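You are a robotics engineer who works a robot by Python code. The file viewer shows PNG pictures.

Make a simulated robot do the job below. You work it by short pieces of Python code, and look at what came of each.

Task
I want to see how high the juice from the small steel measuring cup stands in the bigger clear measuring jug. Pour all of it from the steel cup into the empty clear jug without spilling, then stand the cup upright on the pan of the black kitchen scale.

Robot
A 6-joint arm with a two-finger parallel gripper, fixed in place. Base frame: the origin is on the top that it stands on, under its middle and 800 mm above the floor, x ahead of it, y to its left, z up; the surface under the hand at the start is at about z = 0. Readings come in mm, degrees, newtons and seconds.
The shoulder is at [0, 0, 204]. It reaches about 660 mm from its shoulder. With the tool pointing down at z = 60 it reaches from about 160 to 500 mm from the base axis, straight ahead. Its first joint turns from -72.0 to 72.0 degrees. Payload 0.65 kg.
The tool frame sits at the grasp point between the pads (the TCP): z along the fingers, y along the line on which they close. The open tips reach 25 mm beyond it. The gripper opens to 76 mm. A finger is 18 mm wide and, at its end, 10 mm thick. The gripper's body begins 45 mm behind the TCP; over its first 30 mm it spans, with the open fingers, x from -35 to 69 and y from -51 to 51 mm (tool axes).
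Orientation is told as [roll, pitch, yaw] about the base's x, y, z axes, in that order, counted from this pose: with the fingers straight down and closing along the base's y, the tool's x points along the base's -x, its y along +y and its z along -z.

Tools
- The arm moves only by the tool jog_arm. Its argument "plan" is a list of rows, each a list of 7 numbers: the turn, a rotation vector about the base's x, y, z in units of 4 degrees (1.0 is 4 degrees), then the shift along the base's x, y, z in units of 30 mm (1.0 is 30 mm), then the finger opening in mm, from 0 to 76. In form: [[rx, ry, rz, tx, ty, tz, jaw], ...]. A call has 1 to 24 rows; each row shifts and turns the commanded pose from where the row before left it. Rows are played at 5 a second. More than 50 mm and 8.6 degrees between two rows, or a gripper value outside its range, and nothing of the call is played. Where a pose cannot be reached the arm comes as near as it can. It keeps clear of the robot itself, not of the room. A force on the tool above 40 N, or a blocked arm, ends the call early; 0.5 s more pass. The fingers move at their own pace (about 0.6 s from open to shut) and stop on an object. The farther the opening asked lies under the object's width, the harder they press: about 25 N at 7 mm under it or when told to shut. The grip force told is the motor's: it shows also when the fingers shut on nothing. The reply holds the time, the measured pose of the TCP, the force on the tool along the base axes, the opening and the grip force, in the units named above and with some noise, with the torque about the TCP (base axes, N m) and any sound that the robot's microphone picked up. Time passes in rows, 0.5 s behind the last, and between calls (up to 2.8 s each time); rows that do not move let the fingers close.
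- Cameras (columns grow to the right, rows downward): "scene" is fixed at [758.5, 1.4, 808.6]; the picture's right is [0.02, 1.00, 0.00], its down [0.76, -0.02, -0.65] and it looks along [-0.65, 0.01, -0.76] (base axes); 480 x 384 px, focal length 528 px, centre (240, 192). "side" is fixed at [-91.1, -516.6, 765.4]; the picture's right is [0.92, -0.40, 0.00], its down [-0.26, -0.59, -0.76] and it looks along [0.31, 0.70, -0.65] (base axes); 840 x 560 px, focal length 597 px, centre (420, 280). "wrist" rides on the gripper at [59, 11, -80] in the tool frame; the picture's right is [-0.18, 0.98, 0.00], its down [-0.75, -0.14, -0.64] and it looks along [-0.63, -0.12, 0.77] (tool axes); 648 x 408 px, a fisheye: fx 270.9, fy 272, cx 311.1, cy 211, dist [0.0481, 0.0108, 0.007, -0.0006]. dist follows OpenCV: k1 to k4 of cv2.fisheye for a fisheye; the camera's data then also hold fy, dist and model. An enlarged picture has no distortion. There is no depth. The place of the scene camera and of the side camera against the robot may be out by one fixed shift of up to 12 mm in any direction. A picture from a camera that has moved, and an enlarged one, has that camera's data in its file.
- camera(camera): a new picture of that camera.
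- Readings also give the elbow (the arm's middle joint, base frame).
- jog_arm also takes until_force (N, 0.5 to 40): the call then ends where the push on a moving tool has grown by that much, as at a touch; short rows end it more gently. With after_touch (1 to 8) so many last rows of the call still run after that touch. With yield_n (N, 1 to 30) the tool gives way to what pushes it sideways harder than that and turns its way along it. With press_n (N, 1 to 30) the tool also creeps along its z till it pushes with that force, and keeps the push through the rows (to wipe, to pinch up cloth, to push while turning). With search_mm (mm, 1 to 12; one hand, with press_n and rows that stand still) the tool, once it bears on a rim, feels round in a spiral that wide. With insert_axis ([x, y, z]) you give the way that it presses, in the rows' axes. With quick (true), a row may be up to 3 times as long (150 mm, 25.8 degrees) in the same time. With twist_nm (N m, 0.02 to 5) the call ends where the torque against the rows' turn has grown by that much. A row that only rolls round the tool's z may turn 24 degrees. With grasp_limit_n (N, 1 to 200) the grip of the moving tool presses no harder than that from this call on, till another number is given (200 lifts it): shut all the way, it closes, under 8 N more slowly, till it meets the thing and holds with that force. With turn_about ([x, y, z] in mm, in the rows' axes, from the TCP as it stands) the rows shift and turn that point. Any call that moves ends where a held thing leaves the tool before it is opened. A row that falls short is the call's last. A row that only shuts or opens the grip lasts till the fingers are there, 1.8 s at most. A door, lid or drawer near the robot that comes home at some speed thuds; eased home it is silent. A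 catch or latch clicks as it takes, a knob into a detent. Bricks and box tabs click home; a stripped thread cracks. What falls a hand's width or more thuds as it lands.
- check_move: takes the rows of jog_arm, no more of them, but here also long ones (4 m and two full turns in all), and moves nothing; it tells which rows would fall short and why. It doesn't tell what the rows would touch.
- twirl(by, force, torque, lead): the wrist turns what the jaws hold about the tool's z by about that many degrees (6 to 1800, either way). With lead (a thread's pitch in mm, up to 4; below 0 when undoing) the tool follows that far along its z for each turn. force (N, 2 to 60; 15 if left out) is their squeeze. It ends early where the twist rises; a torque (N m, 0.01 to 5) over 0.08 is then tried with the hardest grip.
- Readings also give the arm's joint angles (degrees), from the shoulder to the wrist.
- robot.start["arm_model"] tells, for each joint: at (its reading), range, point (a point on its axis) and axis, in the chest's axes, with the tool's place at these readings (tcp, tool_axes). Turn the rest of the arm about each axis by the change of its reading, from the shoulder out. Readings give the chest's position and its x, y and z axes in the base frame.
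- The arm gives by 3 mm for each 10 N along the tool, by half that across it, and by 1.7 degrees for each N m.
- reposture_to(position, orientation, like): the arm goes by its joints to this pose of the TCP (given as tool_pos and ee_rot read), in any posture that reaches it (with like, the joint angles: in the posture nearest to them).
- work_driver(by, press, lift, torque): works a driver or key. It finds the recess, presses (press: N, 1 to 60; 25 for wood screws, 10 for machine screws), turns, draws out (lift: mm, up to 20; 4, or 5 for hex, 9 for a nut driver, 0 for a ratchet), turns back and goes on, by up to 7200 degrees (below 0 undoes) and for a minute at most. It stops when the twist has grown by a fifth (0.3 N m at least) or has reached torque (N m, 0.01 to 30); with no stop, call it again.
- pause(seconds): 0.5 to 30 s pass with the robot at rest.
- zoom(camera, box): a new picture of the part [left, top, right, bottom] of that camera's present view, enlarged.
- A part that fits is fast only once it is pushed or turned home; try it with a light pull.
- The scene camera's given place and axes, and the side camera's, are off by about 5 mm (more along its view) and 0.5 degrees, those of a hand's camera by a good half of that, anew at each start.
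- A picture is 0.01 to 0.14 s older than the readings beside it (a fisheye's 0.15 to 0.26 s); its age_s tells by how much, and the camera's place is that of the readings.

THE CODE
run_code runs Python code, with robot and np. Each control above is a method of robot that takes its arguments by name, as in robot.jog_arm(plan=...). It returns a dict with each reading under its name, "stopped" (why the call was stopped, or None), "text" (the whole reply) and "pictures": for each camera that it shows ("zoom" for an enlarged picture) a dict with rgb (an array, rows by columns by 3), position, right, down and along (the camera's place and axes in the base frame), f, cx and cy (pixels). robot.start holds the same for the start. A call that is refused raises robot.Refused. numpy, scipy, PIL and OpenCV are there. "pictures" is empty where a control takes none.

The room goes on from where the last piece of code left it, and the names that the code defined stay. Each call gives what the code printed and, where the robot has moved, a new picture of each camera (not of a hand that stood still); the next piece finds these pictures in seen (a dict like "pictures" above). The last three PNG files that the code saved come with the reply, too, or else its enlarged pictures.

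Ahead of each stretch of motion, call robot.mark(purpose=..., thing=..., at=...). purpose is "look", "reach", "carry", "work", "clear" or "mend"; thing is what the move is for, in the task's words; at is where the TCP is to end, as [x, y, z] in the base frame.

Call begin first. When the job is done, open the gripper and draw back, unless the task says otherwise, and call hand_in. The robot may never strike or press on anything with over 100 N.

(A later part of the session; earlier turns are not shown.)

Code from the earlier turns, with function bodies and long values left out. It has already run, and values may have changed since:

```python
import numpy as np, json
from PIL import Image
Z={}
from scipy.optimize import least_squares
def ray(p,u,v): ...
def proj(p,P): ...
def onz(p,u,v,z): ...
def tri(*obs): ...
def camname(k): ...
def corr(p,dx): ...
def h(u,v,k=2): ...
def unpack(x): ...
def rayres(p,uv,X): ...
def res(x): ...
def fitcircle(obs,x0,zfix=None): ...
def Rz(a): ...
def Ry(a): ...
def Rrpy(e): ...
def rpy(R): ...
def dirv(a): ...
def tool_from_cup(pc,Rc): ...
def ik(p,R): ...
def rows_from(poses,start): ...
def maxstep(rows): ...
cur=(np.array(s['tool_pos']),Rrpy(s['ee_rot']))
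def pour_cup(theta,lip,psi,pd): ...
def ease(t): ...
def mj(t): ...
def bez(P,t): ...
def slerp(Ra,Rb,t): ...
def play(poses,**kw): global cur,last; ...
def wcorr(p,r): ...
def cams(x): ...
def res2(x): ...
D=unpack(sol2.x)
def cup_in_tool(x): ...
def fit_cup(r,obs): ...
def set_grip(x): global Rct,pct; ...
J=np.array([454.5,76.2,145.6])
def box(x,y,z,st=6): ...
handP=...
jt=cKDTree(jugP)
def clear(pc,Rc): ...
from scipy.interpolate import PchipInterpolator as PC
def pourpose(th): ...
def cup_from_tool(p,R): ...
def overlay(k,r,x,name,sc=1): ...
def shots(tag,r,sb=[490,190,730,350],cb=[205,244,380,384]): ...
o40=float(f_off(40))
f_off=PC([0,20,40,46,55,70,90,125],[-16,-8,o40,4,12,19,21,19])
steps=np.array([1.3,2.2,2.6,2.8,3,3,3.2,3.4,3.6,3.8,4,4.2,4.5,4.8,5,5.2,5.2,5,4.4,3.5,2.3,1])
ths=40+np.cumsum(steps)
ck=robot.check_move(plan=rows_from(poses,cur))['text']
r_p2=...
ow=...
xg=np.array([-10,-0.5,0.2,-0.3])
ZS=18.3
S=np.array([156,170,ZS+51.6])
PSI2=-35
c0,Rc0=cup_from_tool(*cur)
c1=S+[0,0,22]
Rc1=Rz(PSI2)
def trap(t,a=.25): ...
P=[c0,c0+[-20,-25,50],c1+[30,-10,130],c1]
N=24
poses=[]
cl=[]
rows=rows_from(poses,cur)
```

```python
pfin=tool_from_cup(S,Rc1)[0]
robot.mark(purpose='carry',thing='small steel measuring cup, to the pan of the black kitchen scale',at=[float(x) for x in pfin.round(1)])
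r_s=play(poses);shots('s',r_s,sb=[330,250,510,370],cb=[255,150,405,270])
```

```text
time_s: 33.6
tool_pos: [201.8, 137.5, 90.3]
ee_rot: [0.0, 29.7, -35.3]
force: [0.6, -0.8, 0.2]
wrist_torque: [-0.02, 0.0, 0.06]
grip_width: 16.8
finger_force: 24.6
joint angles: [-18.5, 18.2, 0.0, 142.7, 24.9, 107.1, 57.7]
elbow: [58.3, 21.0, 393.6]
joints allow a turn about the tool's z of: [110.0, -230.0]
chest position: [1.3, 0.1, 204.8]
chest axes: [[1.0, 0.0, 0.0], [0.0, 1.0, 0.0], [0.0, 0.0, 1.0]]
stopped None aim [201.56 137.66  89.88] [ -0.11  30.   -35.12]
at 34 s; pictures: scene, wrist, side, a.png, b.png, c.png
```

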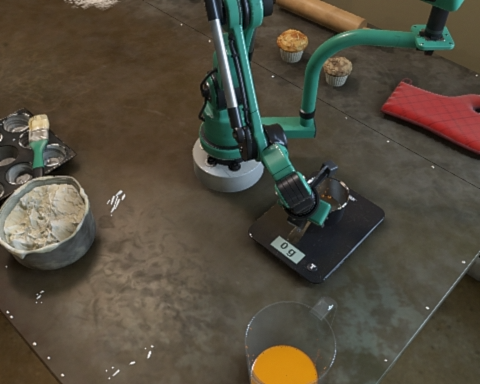

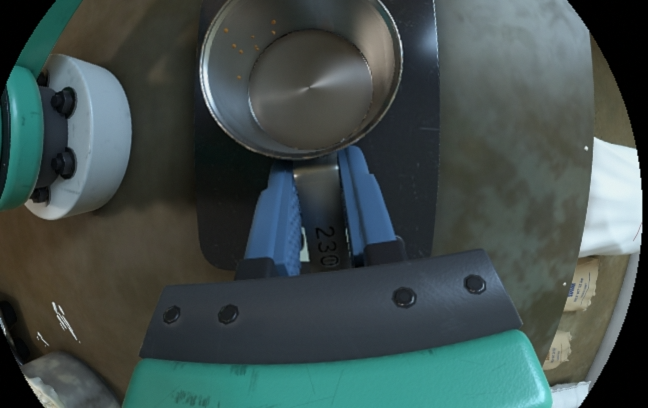

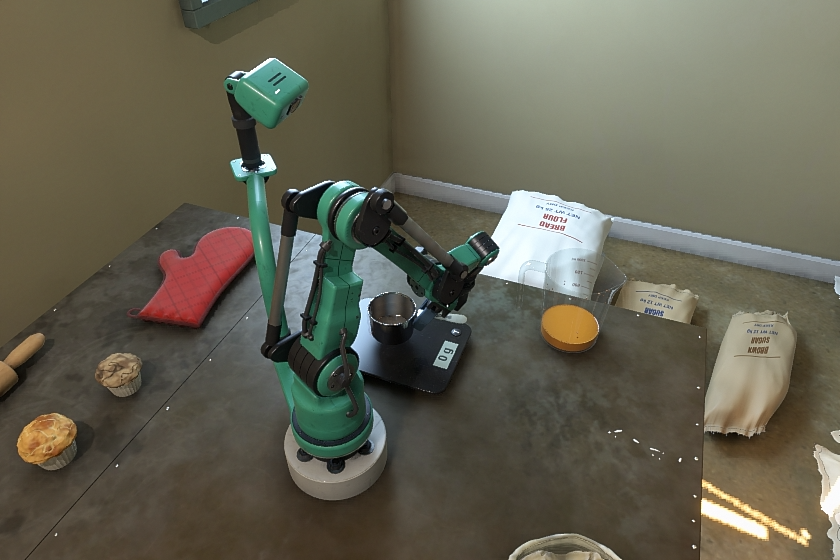

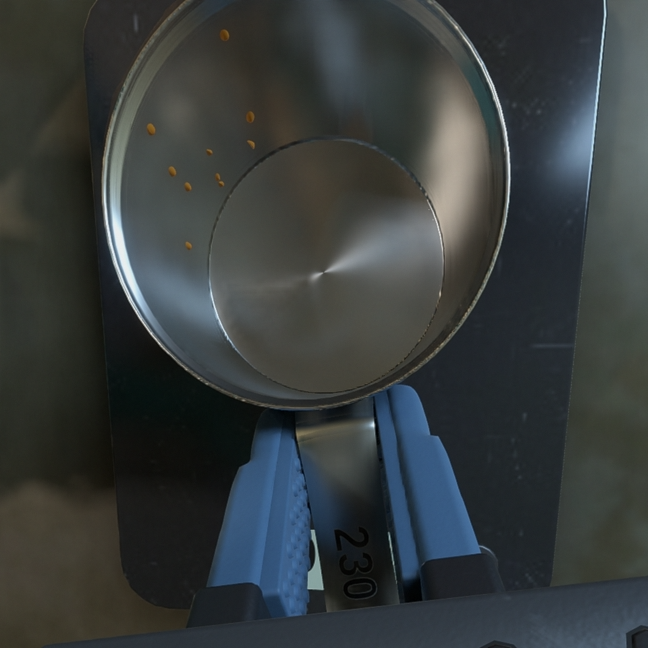

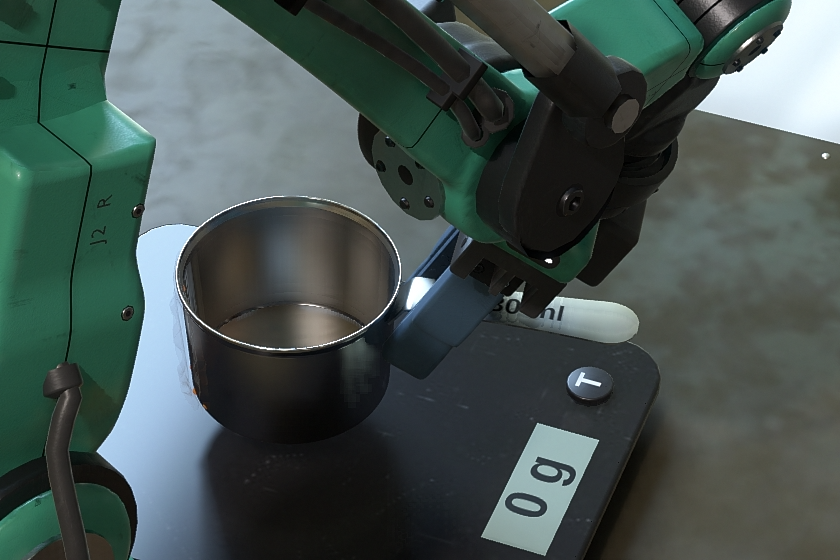

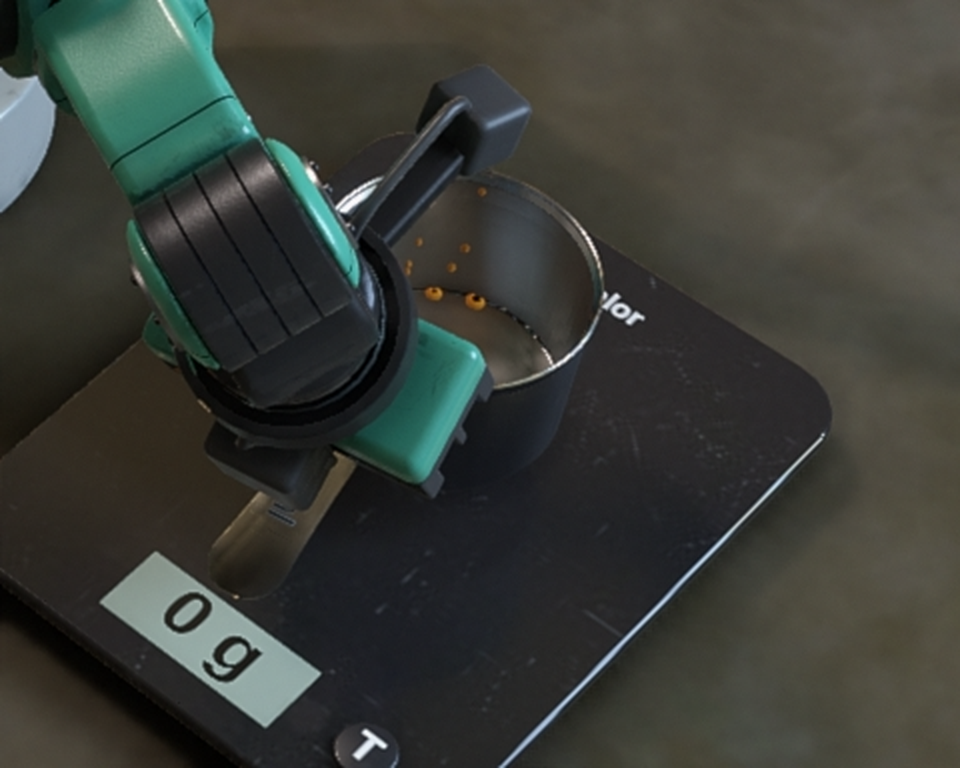

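```python
osd=[('side_s',q) for q in [(175,277),(290,196),(401,272),(285,355),(210,217),(368,217),(208,334),(367,331)]]
osn=[('scene_s',h(*q)) for q in [(495,171),(570,212),(607,287),(575,357),(500,391),(365,185)]]
x1=fit_cup(r_s,osd);x2=fit_cup(r_s,osd+osn)
Cs=corr(Z['side_s'],D['side']);Cn=corr(Z['scene_s'],D['scene'])
print('tip',tri((Cs,639,325),(Cn,*h(222,594))))
CC={'side_s':Cs,'scene_s':Cn}
def f(x):
    n=np.array([x[3],x[4],1]);out=[]
    for k,uv in osd+osn:
        o,d=ray(CC[k],*uv);X=o+d*((x[:3]-o)@n)/(d@n);out.append(np.linalg.norm(X-x[:3])-39.7)
    return out
so=least_squares(f,[156,170,92,0,0]);print(so.x[:3],np.degrees(so.x[3:]),so.fun)
```

```text
droop [-9.1  -0.24 -0.72  0.46] cost 11.4 centre [155.36 169.61  92.38] axis [ 0.01 -0.01  1.  ] tilt 0.608356280880984
droop [-9.23 -0.46  0.62  1.34] cost 24.2 centre [155.94 170.85  91.38] axis [ 0.01 -0.01  1.  ] tilt 0.4822851800585959
tip (array([258.2,  98. ,  89.1]), [0.9, 0.9])
[155.98 171.47  90.32] [ 1.18 -2.92] [-0.   -0.21  0.32  0.27  0.05  1.    1.05 -0.22  0.39 -0.18  0.38  0.71
  0.59  1.06]
at 34 s; pictures: none, as the robot has not moved
```

```python
dz=np.cumsum([3,5,5,3.5,2,1.5,1,1,0.8,0.7])
poses=[(cur[0]-[0,0,d],cur[1],0) for d in dz]
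robot.mark(purpose='carry',thing='small steel measuring cup, onto the pan of the black kitchen scale',at=[float(x) for x in pfin.round(1)])
r_d=play(poses,until_force=2.5);shots('d',r_d,sb=[330,260,510,380],cb=[255,150,405,270])
```

```text
time_s: 36.0
tool_pos: [202.4, 136.7, 69.1]
ee_rot: [0.0, 29.7, -35.3]
force: [0.1, -0.3, 1.1]
wrist_torque: [-0.04, -0.04, -0.04]
grip_width: 16.8
finger_force: 25.0
joint angles: [-18.3, 24.5, 0.0, 149.7, 24.8, 107.1, 57.5]
elbow: [77.9, 26.8, 387.4]
joints allow a turn about the tool's z of: [110.0, -230.0]
chest position: [1.3, 0.1, 204.8]
chest axes: [[1.0, 0.0, 0.0], [0.0, 1.0, 0.0], [0.0, 0.0, 1.0]]
stopped in row 9: the force on the tool changed by as much as was asked; the commanded pose now lies on the row's line, as far along as the tool got
stopped stopped in row 9: the force on the tool changed by as much as was asked; the commanded pose now lies on the row's line, as far along as the tool got aim [201.56 137.66  66.38] [ -0.11  30.   -35.12]
at 36 s; pictures: scene, wrist, side, a.png, b.png, c.png
```

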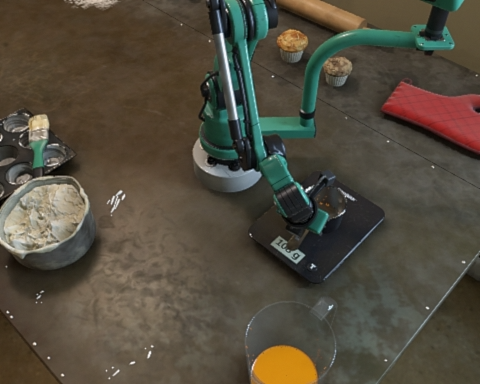

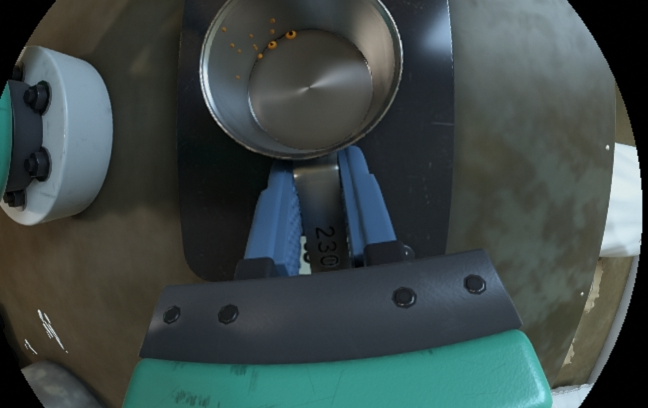

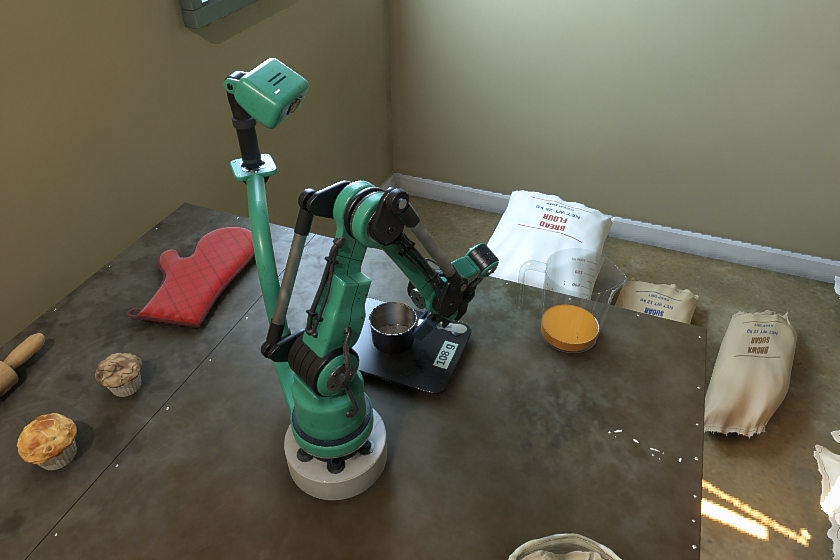

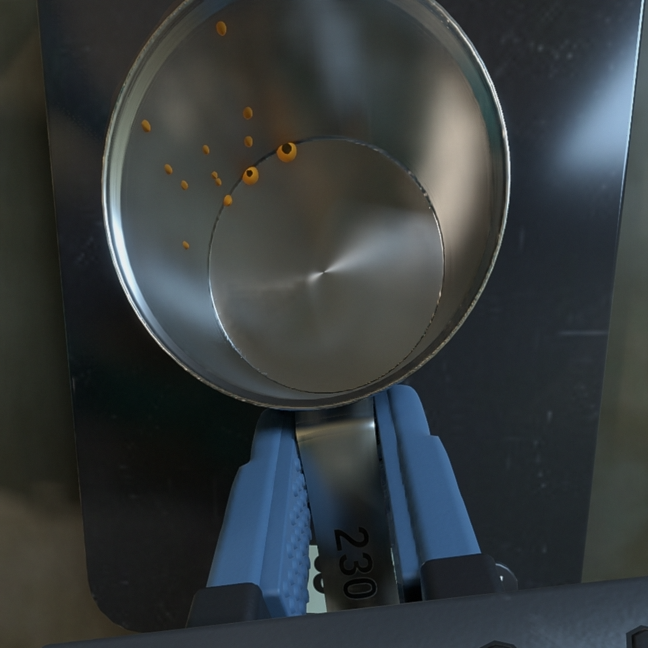

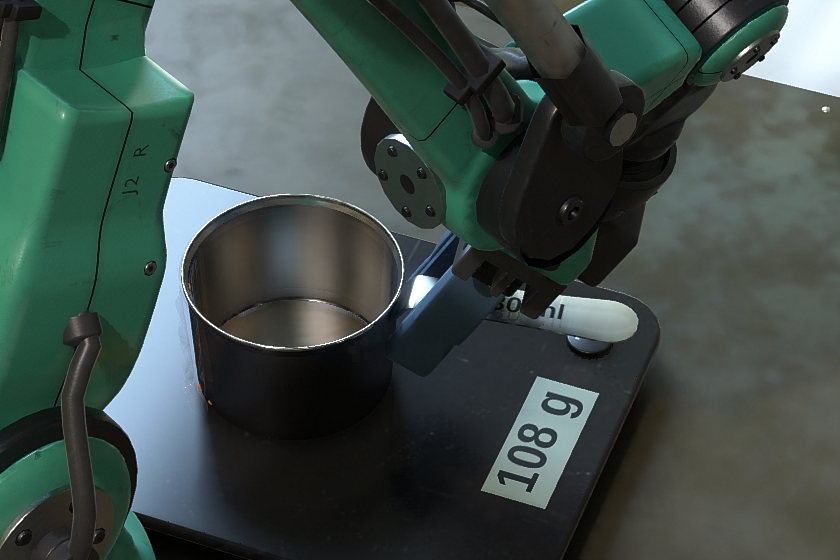

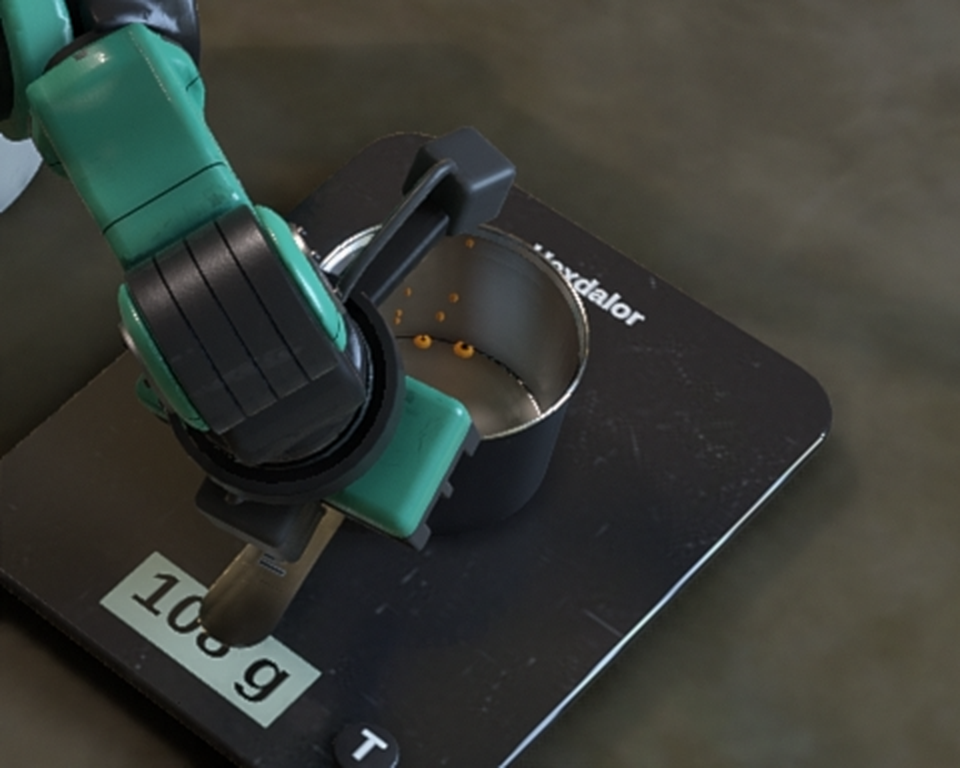

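```python
cur=(np.array([201.56,137.66,68.6]),cur[1]);p0,Rr=cur
pe=p0-70*Rr[:,2]+[0,0,80]
P=[p0,p0-70*Rr[:,2],pe]
N=10
poses=[(p0,Rr,44)]*3+[(bez(P,ease(i/N)),Rr,44 if i<5 else 76) for i in range(1,N+1)]
print([round(float(jt.query(handP@R.T+p)[0].min())) for p,R,_ in poses])
ck=robot.check_move(plan=rows_from(poses,cur))['text'];print(ck)
if 'every row' in ck:
    robot.mark(purpose='clear',thing='small steel measuring cup',at=[float(x) for x in pe.round(1)])
    r_e=play(poses)
    for n,(c,b) in zip('abc',[('side',[330,270,510,390]),('side',[490,235,670,365]),('scene',[210,170,420,384])]):
        Z[c+'_e'+n]=robot.zoom(camera=c,box=b)['pictures']['zoom'];im=Image.fromarray(Z[c+'_e'+n]['rgb'])
        (im.resize((im.width*2,im.height*2),Image.LANCZOS) if c=='scene' else im).save(n+'.png')
```

```text
[68, 68, 68, 68, 69, 73, 82, 89, 98, 107, 117, 124, 127]
every row is in reach
time_s: 39.2
tool_pos: [230.8, 116.7, 209.3]
ee_rot: [0.0, 29.7, -35.3]
force: [-0.2, 0.0, -0.1]
wrist_torque: [-0.01, 0.01, -0.03]
grip_width: 75.8
finger_force: 0.1
joint angles: [-13.2, 3.3, 0.0, 104.4, 23.3, 109.2, 52.5]
elbow: [10.5, 7.1, 405.1]
joints allow a turn about the tool's z of: [120.0, -220.0]
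chest position: [1.3, 0.1, 204.8]
chest axes: [[1.0, 0.0, 0.0], [0.0, 1.0, 0.0], [0.0, 0.0, 1.0]]
stopped None aim [230.26 117.63 209.22] [ -0.11  30.   -35.12]
at 39 s; pictures: scene, wrist, side, a.png, b.png, c.png
```

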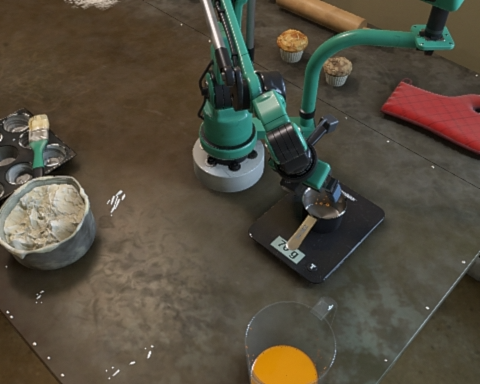

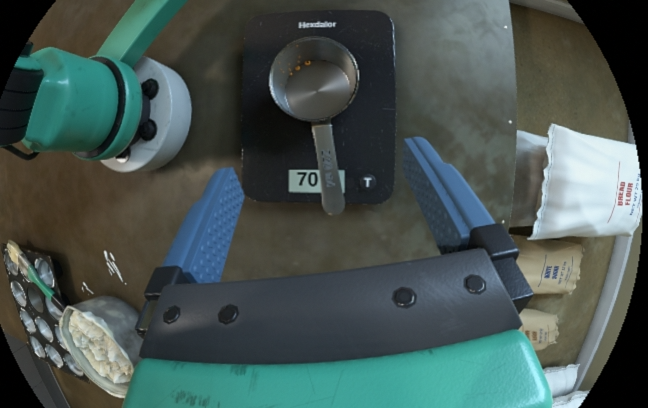

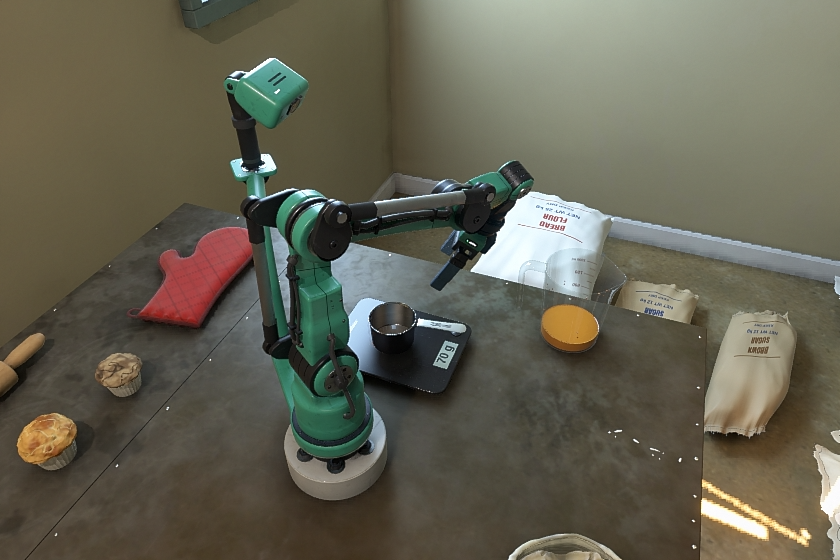

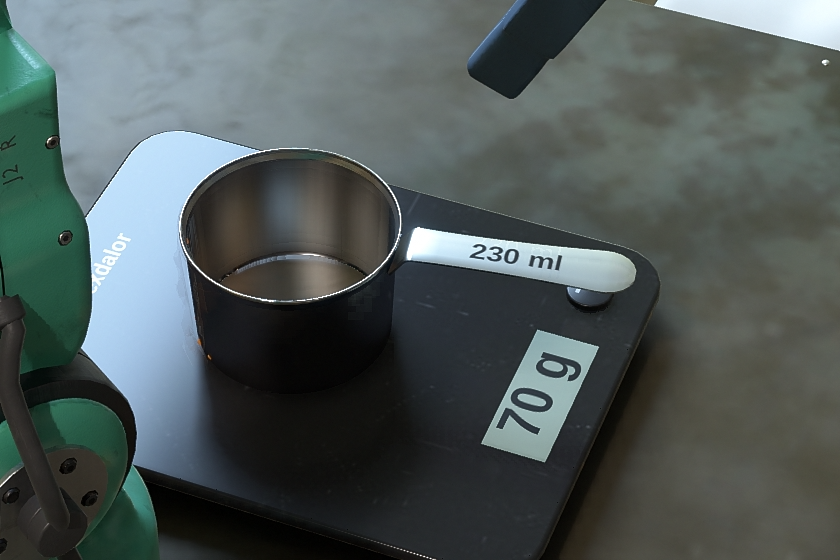

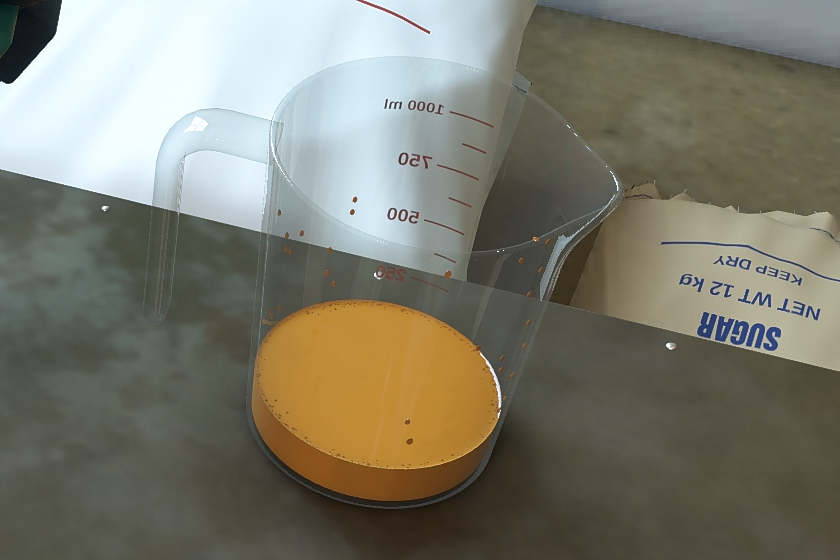

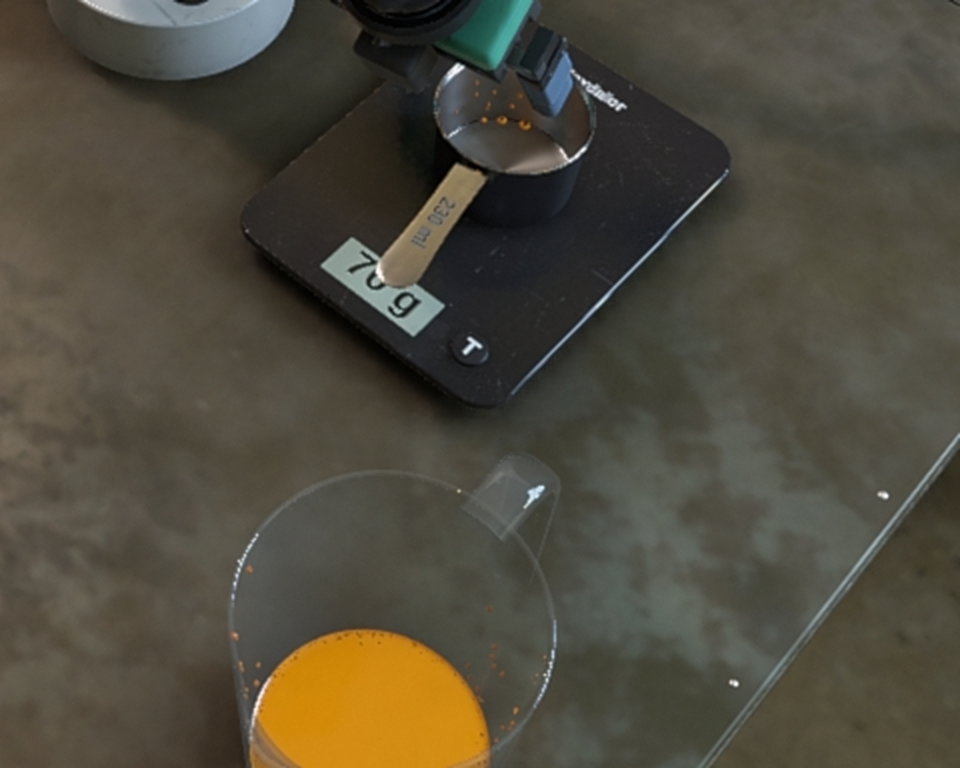

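```python
Cj=corr(Z['side_eb'],D['side'])
for z in range(18,34,2):
    rr=np.array([np.linalg.norm(onz(Cj,*q,z)[:2]-J[:2]) for q in [(355,299),(400,469),(256,365),(501,405)]]);print(z,rr,rr.std().round(2))
for z in (3,5,7,9): print('floor',z,np.linalg.norm(onz(Cj,395,501,z)[:2]-J[:2]))
```

```text
18 [56.96 43.57 49.51 50.07] 4.74
20 [54.74 45.5  49.44 49.57] 3.28
22 [52.52 47.43 49.46 49.17] 1.83
24 [50.31 49.38 49.58 48.86] 0.52
26 [48.11 51.33 49.79 48.65] 1.23
28 [45.93 53.29 50.1  48.54] 2.67
30 [43.76 55.26 50.5  48.53] 4.13
32 [41.61 57.24 50.98 48.62] 5.59
floor 3 46.7795935658976
floor 5 48.658183855184966
floor 7 50.54732931287929
floor 9 52.44588933300317
at 39 s; pictures: none, as the robot has not moved
```

Request:
hand_in()

```text
Handed in.
```

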